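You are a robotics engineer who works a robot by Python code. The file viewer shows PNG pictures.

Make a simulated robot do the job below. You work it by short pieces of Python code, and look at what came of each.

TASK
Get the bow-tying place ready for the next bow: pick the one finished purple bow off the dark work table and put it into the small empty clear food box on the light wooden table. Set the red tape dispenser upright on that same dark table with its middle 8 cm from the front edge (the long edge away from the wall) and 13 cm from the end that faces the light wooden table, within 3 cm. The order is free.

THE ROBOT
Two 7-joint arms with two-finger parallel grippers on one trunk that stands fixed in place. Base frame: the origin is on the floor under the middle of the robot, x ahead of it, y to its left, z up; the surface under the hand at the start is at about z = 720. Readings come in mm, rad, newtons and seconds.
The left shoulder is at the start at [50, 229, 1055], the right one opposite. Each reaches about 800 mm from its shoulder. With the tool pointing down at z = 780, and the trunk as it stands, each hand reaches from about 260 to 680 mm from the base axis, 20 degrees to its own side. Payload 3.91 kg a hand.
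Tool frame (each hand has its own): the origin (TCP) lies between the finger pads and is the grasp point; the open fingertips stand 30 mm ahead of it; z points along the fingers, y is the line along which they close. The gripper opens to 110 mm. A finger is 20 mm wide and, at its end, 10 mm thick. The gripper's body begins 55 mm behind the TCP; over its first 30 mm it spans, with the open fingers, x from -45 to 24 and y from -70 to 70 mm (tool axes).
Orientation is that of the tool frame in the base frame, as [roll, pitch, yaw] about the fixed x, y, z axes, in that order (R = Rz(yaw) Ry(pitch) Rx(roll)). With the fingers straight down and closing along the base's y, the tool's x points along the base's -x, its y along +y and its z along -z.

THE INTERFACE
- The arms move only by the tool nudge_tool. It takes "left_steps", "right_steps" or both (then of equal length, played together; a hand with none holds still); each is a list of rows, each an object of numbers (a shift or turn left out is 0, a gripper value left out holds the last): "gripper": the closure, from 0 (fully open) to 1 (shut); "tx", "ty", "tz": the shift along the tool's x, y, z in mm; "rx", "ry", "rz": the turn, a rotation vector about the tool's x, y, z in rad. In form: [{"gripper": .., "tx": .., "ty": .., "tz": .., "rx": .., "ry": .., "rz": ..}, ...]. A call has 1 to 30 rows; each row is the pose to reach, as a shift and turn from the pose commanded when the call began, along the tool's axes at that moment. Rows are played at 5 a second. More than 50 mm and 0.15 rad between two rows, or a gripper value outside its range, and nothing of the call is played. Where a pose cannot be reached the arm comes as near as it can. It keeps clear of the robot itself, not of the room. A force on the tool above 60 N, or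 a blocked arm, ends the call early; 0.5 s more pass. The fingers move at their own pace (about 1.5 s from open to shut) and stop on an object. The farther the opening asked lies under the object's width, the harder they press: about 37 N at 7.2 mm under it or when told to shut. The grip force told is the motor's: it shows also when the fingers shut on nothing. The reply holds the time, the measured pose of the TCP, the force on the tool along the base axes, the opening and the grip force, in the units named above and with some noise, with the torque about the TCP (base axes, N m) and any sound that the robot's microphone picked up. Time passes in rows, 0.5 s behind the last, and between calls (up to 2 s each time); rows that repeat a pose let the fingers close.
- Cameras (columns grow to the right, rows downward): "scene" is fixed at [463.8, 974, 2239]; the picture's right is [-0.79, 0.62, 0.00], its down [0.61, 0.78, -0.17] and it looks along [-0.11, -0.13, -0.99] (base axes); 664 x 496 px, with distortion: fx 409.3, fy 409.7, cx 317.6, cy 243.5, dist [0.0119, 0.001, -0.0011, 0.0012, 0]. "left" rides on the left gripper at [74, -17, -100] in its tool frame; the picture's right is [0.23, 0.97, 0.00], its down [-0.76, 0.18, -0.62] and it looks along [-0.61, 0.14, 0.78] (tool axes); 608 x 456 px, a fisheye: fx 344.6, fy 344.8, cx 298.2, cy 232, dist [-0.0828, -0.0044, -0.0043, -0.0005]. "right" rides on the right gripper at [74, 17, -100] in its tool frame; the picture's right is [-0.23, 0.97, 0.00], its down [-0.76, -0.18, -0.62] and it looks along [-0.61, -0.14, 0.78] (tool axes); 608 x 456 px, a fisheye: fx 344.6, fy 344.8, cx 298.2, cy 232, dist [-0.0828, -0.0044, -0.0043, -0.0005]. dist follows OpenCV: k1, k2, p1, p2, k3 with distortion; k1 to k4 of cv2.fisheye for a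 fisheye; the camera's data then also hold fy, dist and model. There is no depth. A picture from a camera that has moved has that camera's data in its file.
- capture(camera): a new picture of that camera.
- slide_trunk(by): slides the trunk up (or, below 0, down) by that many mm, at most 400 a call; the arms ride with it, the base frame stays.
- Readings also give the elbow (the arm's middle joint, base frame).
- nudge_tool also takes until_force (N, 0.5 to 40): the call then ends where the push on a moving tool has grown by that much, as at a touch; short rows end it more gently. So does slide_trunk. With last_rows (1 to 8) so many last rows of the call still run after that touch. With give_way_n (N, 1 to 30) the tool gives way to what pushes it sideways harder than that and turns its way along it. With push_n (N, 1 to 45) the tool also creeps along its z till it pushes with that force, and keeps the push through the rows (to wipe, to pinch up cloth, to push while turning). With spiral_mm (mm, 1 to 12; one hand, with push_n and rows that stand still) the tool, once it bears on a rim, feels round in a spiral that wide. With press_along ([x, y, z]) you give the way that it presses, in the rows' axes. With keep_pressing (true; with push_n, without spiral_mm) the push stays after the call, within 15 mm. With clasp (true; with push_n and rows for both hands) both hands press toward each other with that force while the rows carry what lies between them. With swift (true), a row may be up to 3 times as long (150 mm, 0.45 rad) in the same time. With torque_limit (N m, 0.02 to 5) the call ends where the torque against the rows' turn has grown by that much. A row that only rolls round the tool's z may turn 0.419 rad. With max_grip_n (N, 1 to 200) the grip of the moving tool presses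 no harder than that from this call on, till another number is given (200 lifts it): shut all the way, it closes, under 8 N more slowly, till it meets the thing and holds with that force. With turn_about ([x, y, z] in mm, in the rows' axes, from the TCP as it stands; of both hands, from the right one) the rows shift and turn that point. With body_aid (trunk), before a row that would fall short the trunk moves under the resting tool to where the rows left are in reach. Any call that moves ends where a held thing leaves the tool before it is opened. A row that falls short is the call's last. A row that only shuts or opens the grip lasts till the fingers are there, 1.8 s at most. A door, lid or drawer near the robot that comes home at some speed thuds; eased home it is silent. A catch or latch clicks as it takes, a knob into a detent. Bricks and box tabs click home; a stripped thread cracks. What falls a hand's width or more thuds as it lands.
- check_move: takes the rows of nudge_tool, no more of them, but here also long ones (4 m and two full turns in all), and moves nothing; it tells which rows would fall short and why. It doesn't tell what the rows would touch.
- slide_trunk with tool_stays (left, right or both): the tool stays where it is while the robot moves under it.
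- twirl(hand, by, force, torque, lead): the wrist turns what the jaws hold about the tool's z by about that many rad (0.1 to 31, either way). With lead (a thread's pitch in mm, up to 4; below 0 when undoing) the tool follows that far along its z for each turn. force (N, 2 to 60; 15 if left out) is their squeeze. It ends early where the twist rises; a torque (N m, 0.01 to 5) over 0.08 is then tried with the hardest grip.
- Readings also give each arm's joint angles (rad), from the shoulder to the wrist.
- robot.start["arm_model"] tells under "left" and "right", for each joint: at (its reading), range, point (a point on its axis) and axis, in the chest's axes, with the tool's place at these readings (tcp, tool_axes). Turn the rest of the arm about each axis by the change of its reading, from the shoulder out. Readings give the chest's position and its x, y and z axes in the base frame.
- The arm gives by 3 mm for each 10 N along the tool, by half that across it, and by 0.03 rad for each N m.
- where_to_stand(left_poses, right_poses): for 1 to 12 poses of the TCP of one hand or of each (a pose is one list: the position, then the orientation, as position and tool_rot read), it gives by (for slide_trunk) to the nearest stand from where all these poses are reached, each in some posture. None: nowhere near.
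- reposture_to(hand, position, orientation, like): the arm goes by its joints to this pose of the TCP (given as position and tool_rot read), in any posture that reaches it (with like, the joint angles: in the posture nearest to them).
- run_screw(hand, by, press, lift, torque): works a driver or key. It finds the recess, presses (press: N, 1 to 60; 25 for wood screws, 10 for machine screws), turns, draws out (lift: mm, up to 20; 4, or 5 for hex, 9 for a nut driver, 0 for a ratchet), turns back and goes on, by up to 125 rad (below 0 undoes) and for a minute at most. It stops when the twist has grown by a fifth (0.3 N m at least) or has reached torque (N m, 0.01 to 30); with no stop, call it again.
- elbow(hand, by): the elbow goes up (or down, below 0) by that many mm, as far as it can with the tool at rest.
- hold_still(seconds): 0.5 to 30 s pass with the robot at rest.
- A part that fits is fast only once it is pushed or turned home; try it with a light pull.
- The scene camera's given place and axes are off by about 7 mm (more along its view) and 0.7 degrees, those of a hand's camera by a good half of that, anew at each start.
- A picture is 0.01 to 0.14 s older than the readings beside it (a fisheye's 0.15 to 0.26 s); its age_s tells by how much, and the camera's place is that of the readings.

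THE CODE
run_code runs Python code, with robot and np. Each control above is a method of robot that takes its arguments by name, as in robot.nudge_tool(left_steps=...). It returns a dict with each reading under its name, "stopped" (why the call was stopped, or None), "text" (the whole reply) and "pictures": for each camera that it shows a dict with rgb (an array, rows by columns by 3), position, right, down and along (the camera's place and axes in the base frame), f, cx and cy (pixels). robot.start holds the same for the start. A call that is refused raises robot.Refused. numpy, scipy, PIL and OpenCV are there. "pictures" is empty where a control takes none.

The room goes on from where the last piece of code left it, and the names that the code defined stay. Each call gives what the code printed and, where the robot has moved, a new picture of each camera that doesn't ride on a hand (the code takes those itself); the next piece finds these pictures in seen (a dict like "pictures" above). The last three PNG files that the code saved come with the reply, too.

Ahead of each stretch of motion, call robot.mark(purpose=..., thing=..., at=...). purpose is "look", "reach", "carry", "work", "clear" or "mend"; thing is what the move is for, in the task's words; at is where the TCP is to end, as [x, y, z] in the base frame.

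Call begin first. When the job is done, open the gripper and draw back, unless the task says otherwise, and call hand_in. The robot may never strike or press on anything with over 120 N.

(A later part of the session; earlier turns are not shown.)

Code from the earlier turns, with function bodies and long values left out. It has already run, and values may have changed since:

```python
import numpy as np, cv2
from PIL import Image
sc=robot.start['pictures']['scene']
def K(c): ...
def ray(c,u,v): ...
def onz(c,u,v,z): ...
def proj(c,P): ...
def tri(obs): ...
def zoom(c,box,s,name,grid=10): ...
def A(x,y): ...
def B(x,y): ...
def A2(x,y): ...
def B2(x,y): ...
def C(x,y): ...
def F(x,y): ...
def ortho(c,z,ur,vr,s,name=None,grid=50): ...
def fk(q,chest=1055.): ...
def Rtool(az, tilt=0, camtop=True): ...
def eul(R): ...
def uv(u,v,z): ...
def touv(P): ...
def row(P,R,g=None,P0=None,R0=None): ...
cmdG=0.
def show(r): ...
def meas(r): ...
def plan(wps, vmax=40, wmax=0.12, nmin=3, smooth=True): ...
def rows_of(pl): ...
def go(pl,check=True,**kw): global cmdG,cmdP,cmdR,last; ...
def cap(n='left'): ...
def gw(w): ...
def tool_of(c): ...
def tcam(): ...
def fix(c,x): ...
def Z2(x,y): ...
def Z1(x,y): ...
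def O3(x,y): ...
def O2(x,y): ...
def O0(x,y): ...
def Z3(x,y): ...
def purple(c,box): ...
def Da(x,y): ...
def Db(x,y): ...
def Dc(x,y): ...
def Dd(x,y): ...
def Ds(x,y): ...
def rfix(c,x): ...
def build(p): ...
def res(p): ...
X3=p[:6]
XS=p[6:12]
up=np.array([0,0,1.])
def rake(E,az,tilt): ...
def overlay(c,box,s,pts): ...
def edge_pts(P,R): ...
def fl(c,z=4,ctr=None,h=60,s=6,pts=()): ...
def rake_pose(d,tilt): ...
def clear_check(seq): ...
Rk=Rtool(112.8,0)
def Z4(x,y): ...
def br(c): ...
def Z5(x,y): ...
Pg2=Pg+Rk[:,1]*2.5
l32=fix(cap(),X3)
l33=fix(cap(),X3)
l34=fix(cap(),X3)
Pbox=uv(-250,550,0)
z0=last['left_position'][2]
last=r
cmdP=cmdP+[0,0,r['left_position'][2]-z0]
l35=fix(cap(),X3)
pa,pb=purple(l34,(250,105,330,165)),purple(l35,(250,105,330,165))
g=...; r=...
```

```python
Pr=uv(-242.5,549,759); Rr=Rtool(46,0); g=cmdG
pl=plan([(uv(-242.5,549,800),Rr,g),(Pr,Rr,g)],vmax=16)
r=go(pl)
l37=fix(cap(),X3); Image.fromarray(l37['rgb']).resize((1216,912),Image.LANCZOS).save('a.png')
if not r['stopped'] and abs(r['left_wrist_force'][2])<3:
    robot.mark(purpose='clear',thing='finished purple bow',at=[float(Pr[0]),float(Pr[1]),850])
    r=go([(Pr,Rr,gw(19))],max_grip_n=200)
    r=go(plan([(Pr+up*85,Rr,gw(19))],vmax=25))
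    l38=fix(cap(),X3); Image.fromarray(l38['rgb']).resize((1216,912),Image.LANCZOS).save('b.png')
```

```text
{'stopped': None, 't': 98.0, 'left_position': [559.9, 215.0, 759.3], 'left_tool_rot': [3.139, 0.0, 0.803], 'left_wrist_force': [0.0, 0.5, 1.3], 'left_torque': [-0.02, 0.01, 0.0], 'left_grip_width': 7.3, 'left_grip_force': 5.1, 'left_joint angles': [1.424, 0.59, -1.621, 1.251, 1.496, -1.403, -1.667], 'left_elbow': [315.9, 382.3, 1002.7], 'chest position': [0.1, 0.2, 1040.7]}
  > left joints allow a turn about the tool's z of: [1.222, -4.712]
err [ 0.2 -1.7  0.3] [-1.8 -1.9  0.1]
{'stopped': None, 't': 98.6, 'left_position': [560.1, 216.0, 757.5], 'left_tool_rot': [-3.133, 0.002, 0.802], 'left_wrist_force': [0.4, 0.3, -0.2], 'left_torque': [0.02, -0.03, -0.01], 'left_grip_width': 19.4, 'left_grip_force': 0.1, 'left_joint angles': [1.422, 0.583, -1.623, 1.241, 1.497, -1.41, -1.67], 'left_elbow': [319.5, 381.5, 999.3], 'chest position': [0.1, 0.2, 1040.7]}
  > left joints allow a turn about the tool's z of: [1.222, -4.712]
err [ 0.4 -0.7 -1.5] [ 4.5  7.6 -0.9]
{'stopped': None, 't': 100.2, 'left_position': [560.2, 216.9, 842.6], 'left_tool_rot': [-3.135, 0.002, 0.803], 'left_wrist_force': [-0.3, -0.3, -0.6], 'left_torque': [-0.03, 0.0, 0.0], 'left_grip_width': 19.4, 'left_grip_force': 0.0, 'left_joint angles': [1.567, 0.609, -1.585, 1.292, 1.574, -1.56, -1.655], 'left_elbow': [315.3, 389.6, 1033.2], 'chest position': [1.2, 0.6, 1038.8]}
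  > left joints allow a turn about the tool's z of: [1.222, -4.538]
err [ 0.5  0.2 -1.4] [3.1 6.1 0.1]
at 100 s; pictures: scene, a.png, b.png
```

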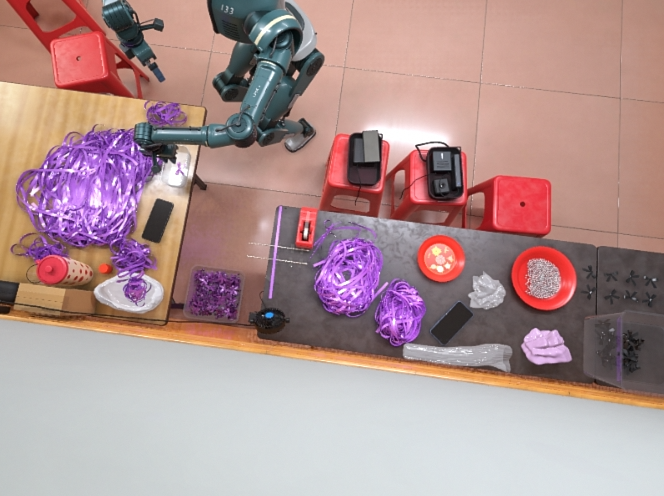

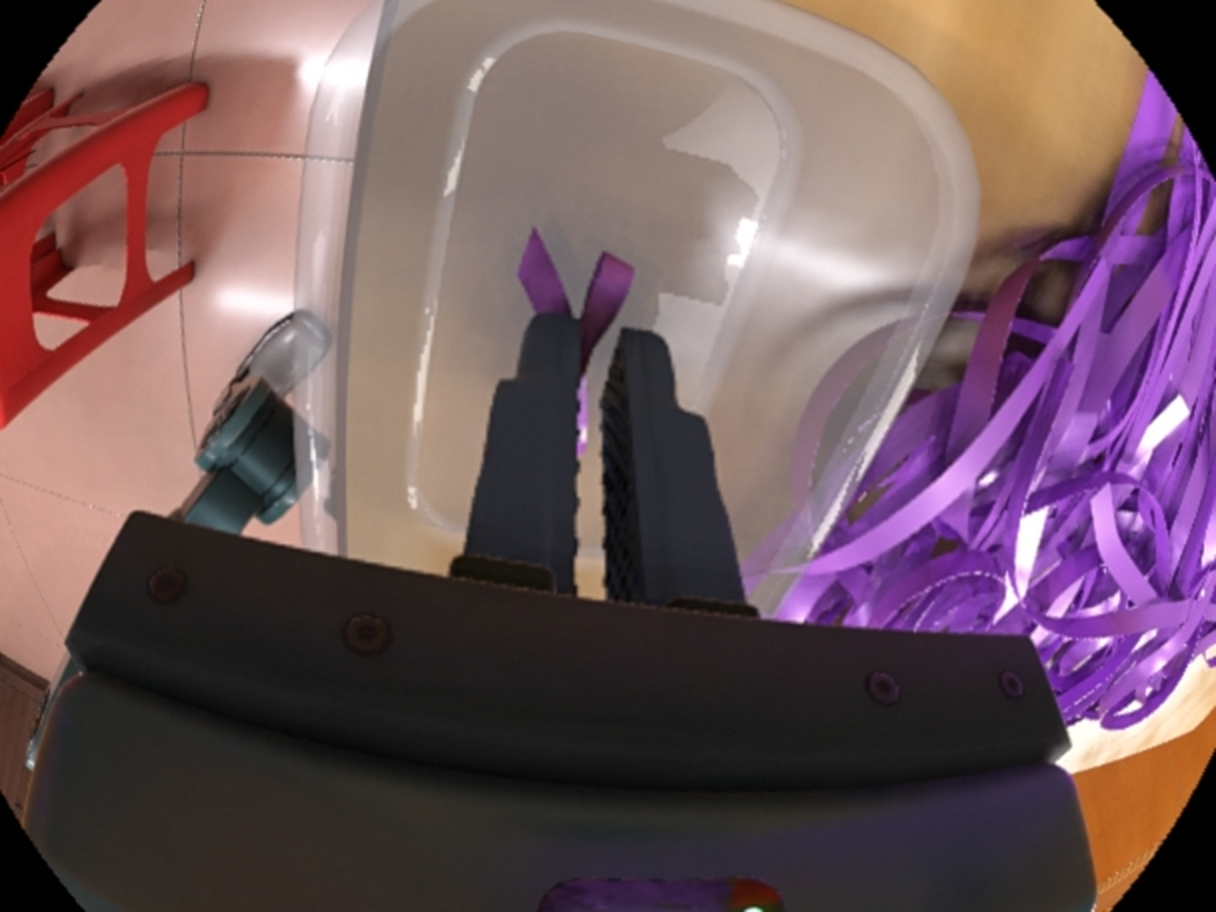

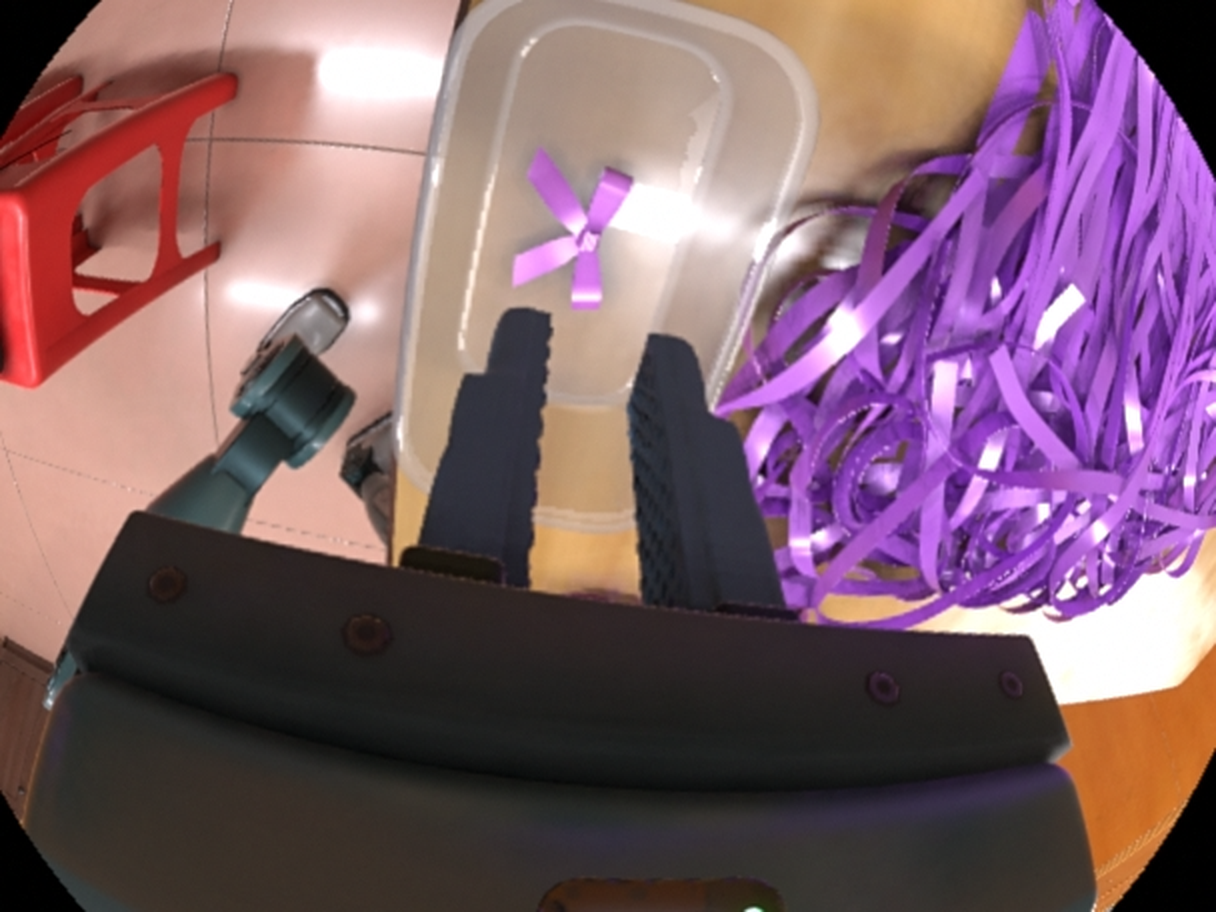

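```python
robot.mark(purpose='clear',thing='finished purple bow',at=[440,370,950])
r=go(plan([(np.array([520,265,900.]),Rtool(50,0),gw(60)),(np.array([440,370,950.]),Rtool(58,0),0.)],vmax=38))
sf=cap('scene'); sf['rgb']=np.mean([cap('scene')['rgb'].astype(float) for _ in range(3)],0).astype(np.uint8); Sf=rfix(sf,XS)
lf=fix(cap(),X3)
d=np.abs(cv2.GaussianBlur(sf['rgb'],(3,3),0).astype(int)-cv2.GaussianBlur(sc['rgb'],(3,3),0)).max(2)
Image.fromarray(np.vstack([sf['rgb'][:410],np.dstack([np.clip(d*3,0,255).astype(np.uint8)]*3)[:410]])).resize((996,1230),Image.LANCZOS).save('a.png')
a=ortho(Sf,724,(120,380),(600,860),3.5); b=ortho(Sf,724,(-370,-110),(420,680),3.5)
Image.fromarray(np.hstack([a,b])).save('b.png')
px=ortho(Sf,724,(200,350),(600,830),2,None,0).astype(int); m=(px[...,0]>150)&(px[...,0]-px[...,2]>60)&(px[...,0]-px[...,1]>70)
m[:,:80]=0; m[:62]=0
ys,xs=np.nonzero(m); u0,u1=200+np.percentile(xs,[.5,99.5])/2; v0,v1=600+np.percentile(ys,[.5,99.5])/2
print('u',u0,u1,'v',v0,v1,'from end',(u0+u1)/2+2-151.5,'from front',(v0+v1)/2+1.5-638.5)
```

```text
{'stopped': None, 't': 102.2, 'left_position': [439.6, 369.9, 948.2], 'left_tool_rot': [-3.138, -0.003, 1.011], 'left_wrist_force': [0.7, -0.4, -0.1], 'left_torque': [-0.01, 0.01, -0.01], 'left_grip_width': 109.7, 'left_grip_force': 0.1, 'left_joint angles': [1.744, 1.18, -1.477, 1.728, 1.676, -1.815, -1.569], 'left_elbow': [186.7, 507.4, 1062.9], 'chest position': [-0.6, 0.7, 1041.0]}
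  > left joints allow a turn about the tool's z of: [1.396, -4.538]
err [-0.4 -0.1 -1.8] [ 4.4  1.5 -1.3]
u 244.0 313.0 v 631.5 786.5 from end 129.0 from front 72.0
at 102 s; pictures: scene, a.png, b.png
```

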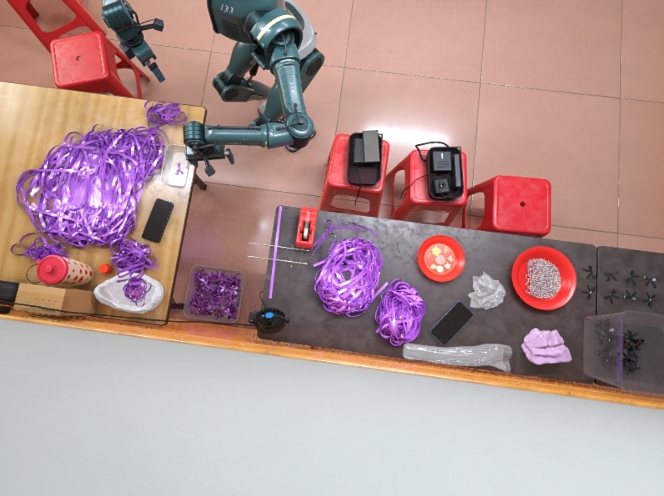

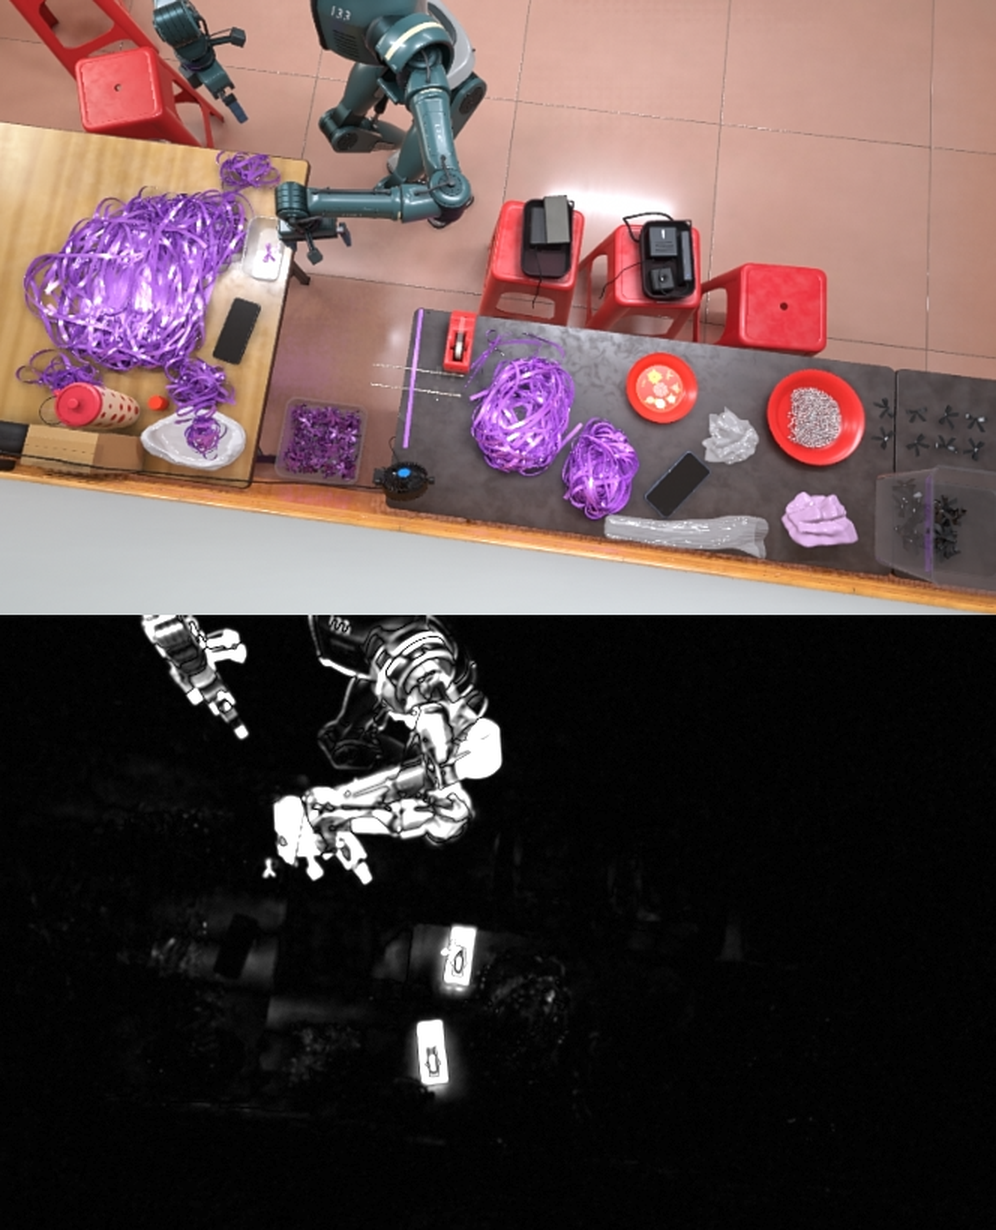

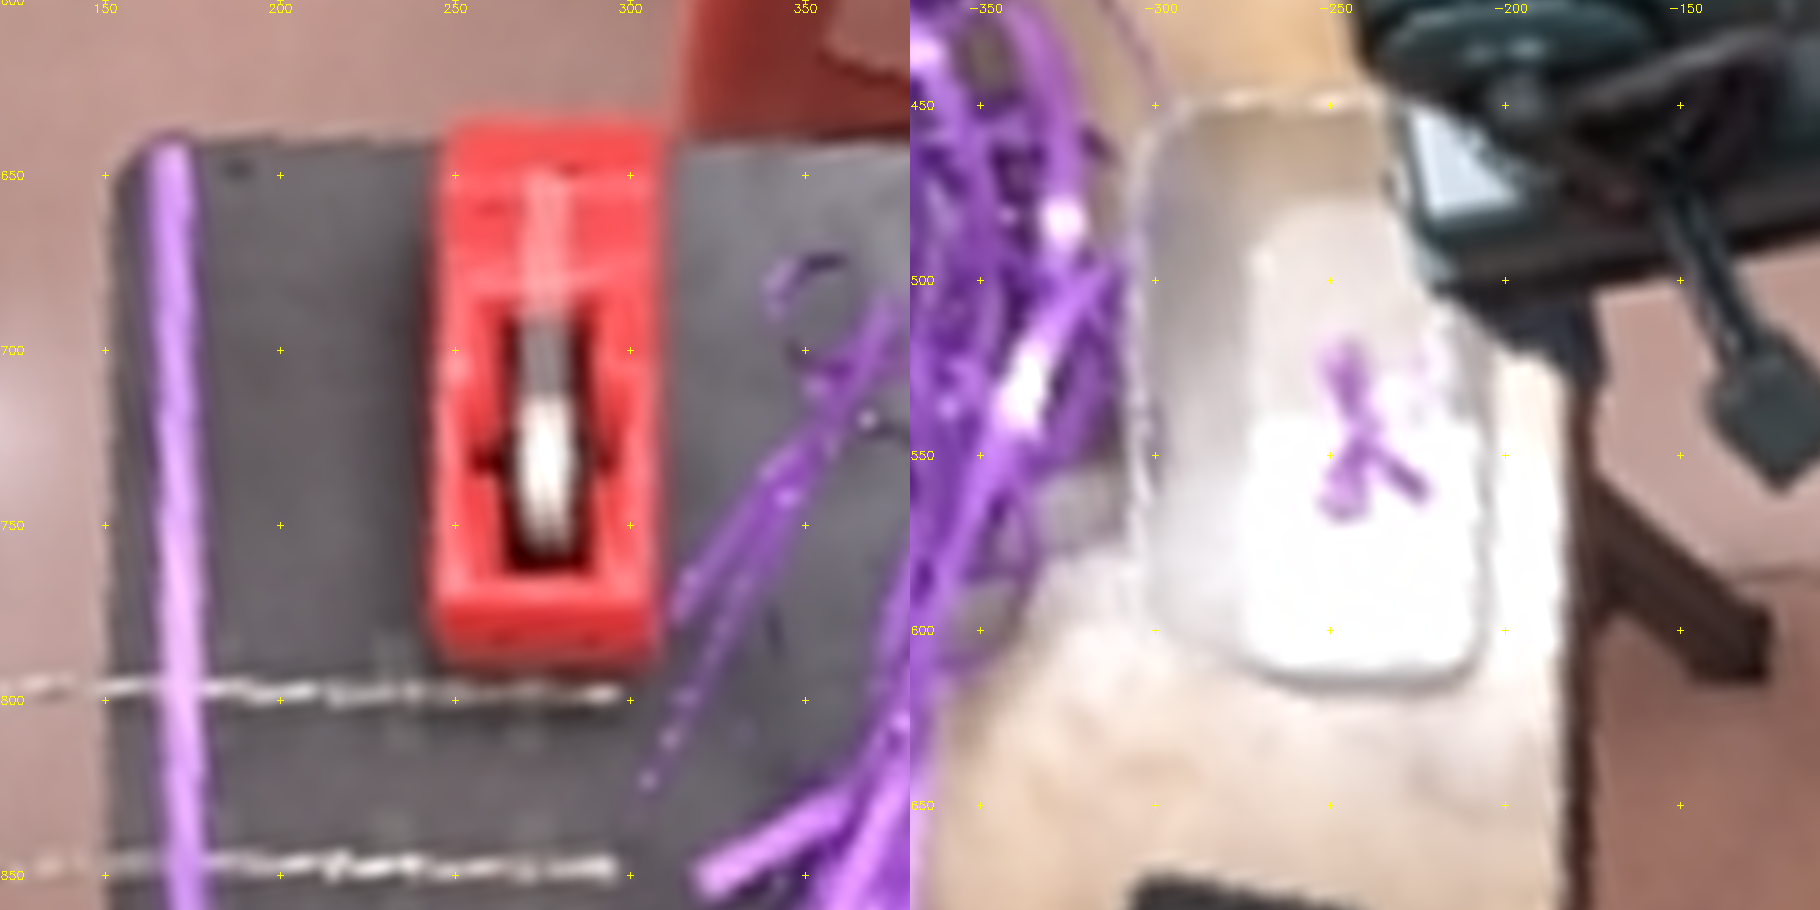

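Request:
hand_in()

```text
Handed in.
```

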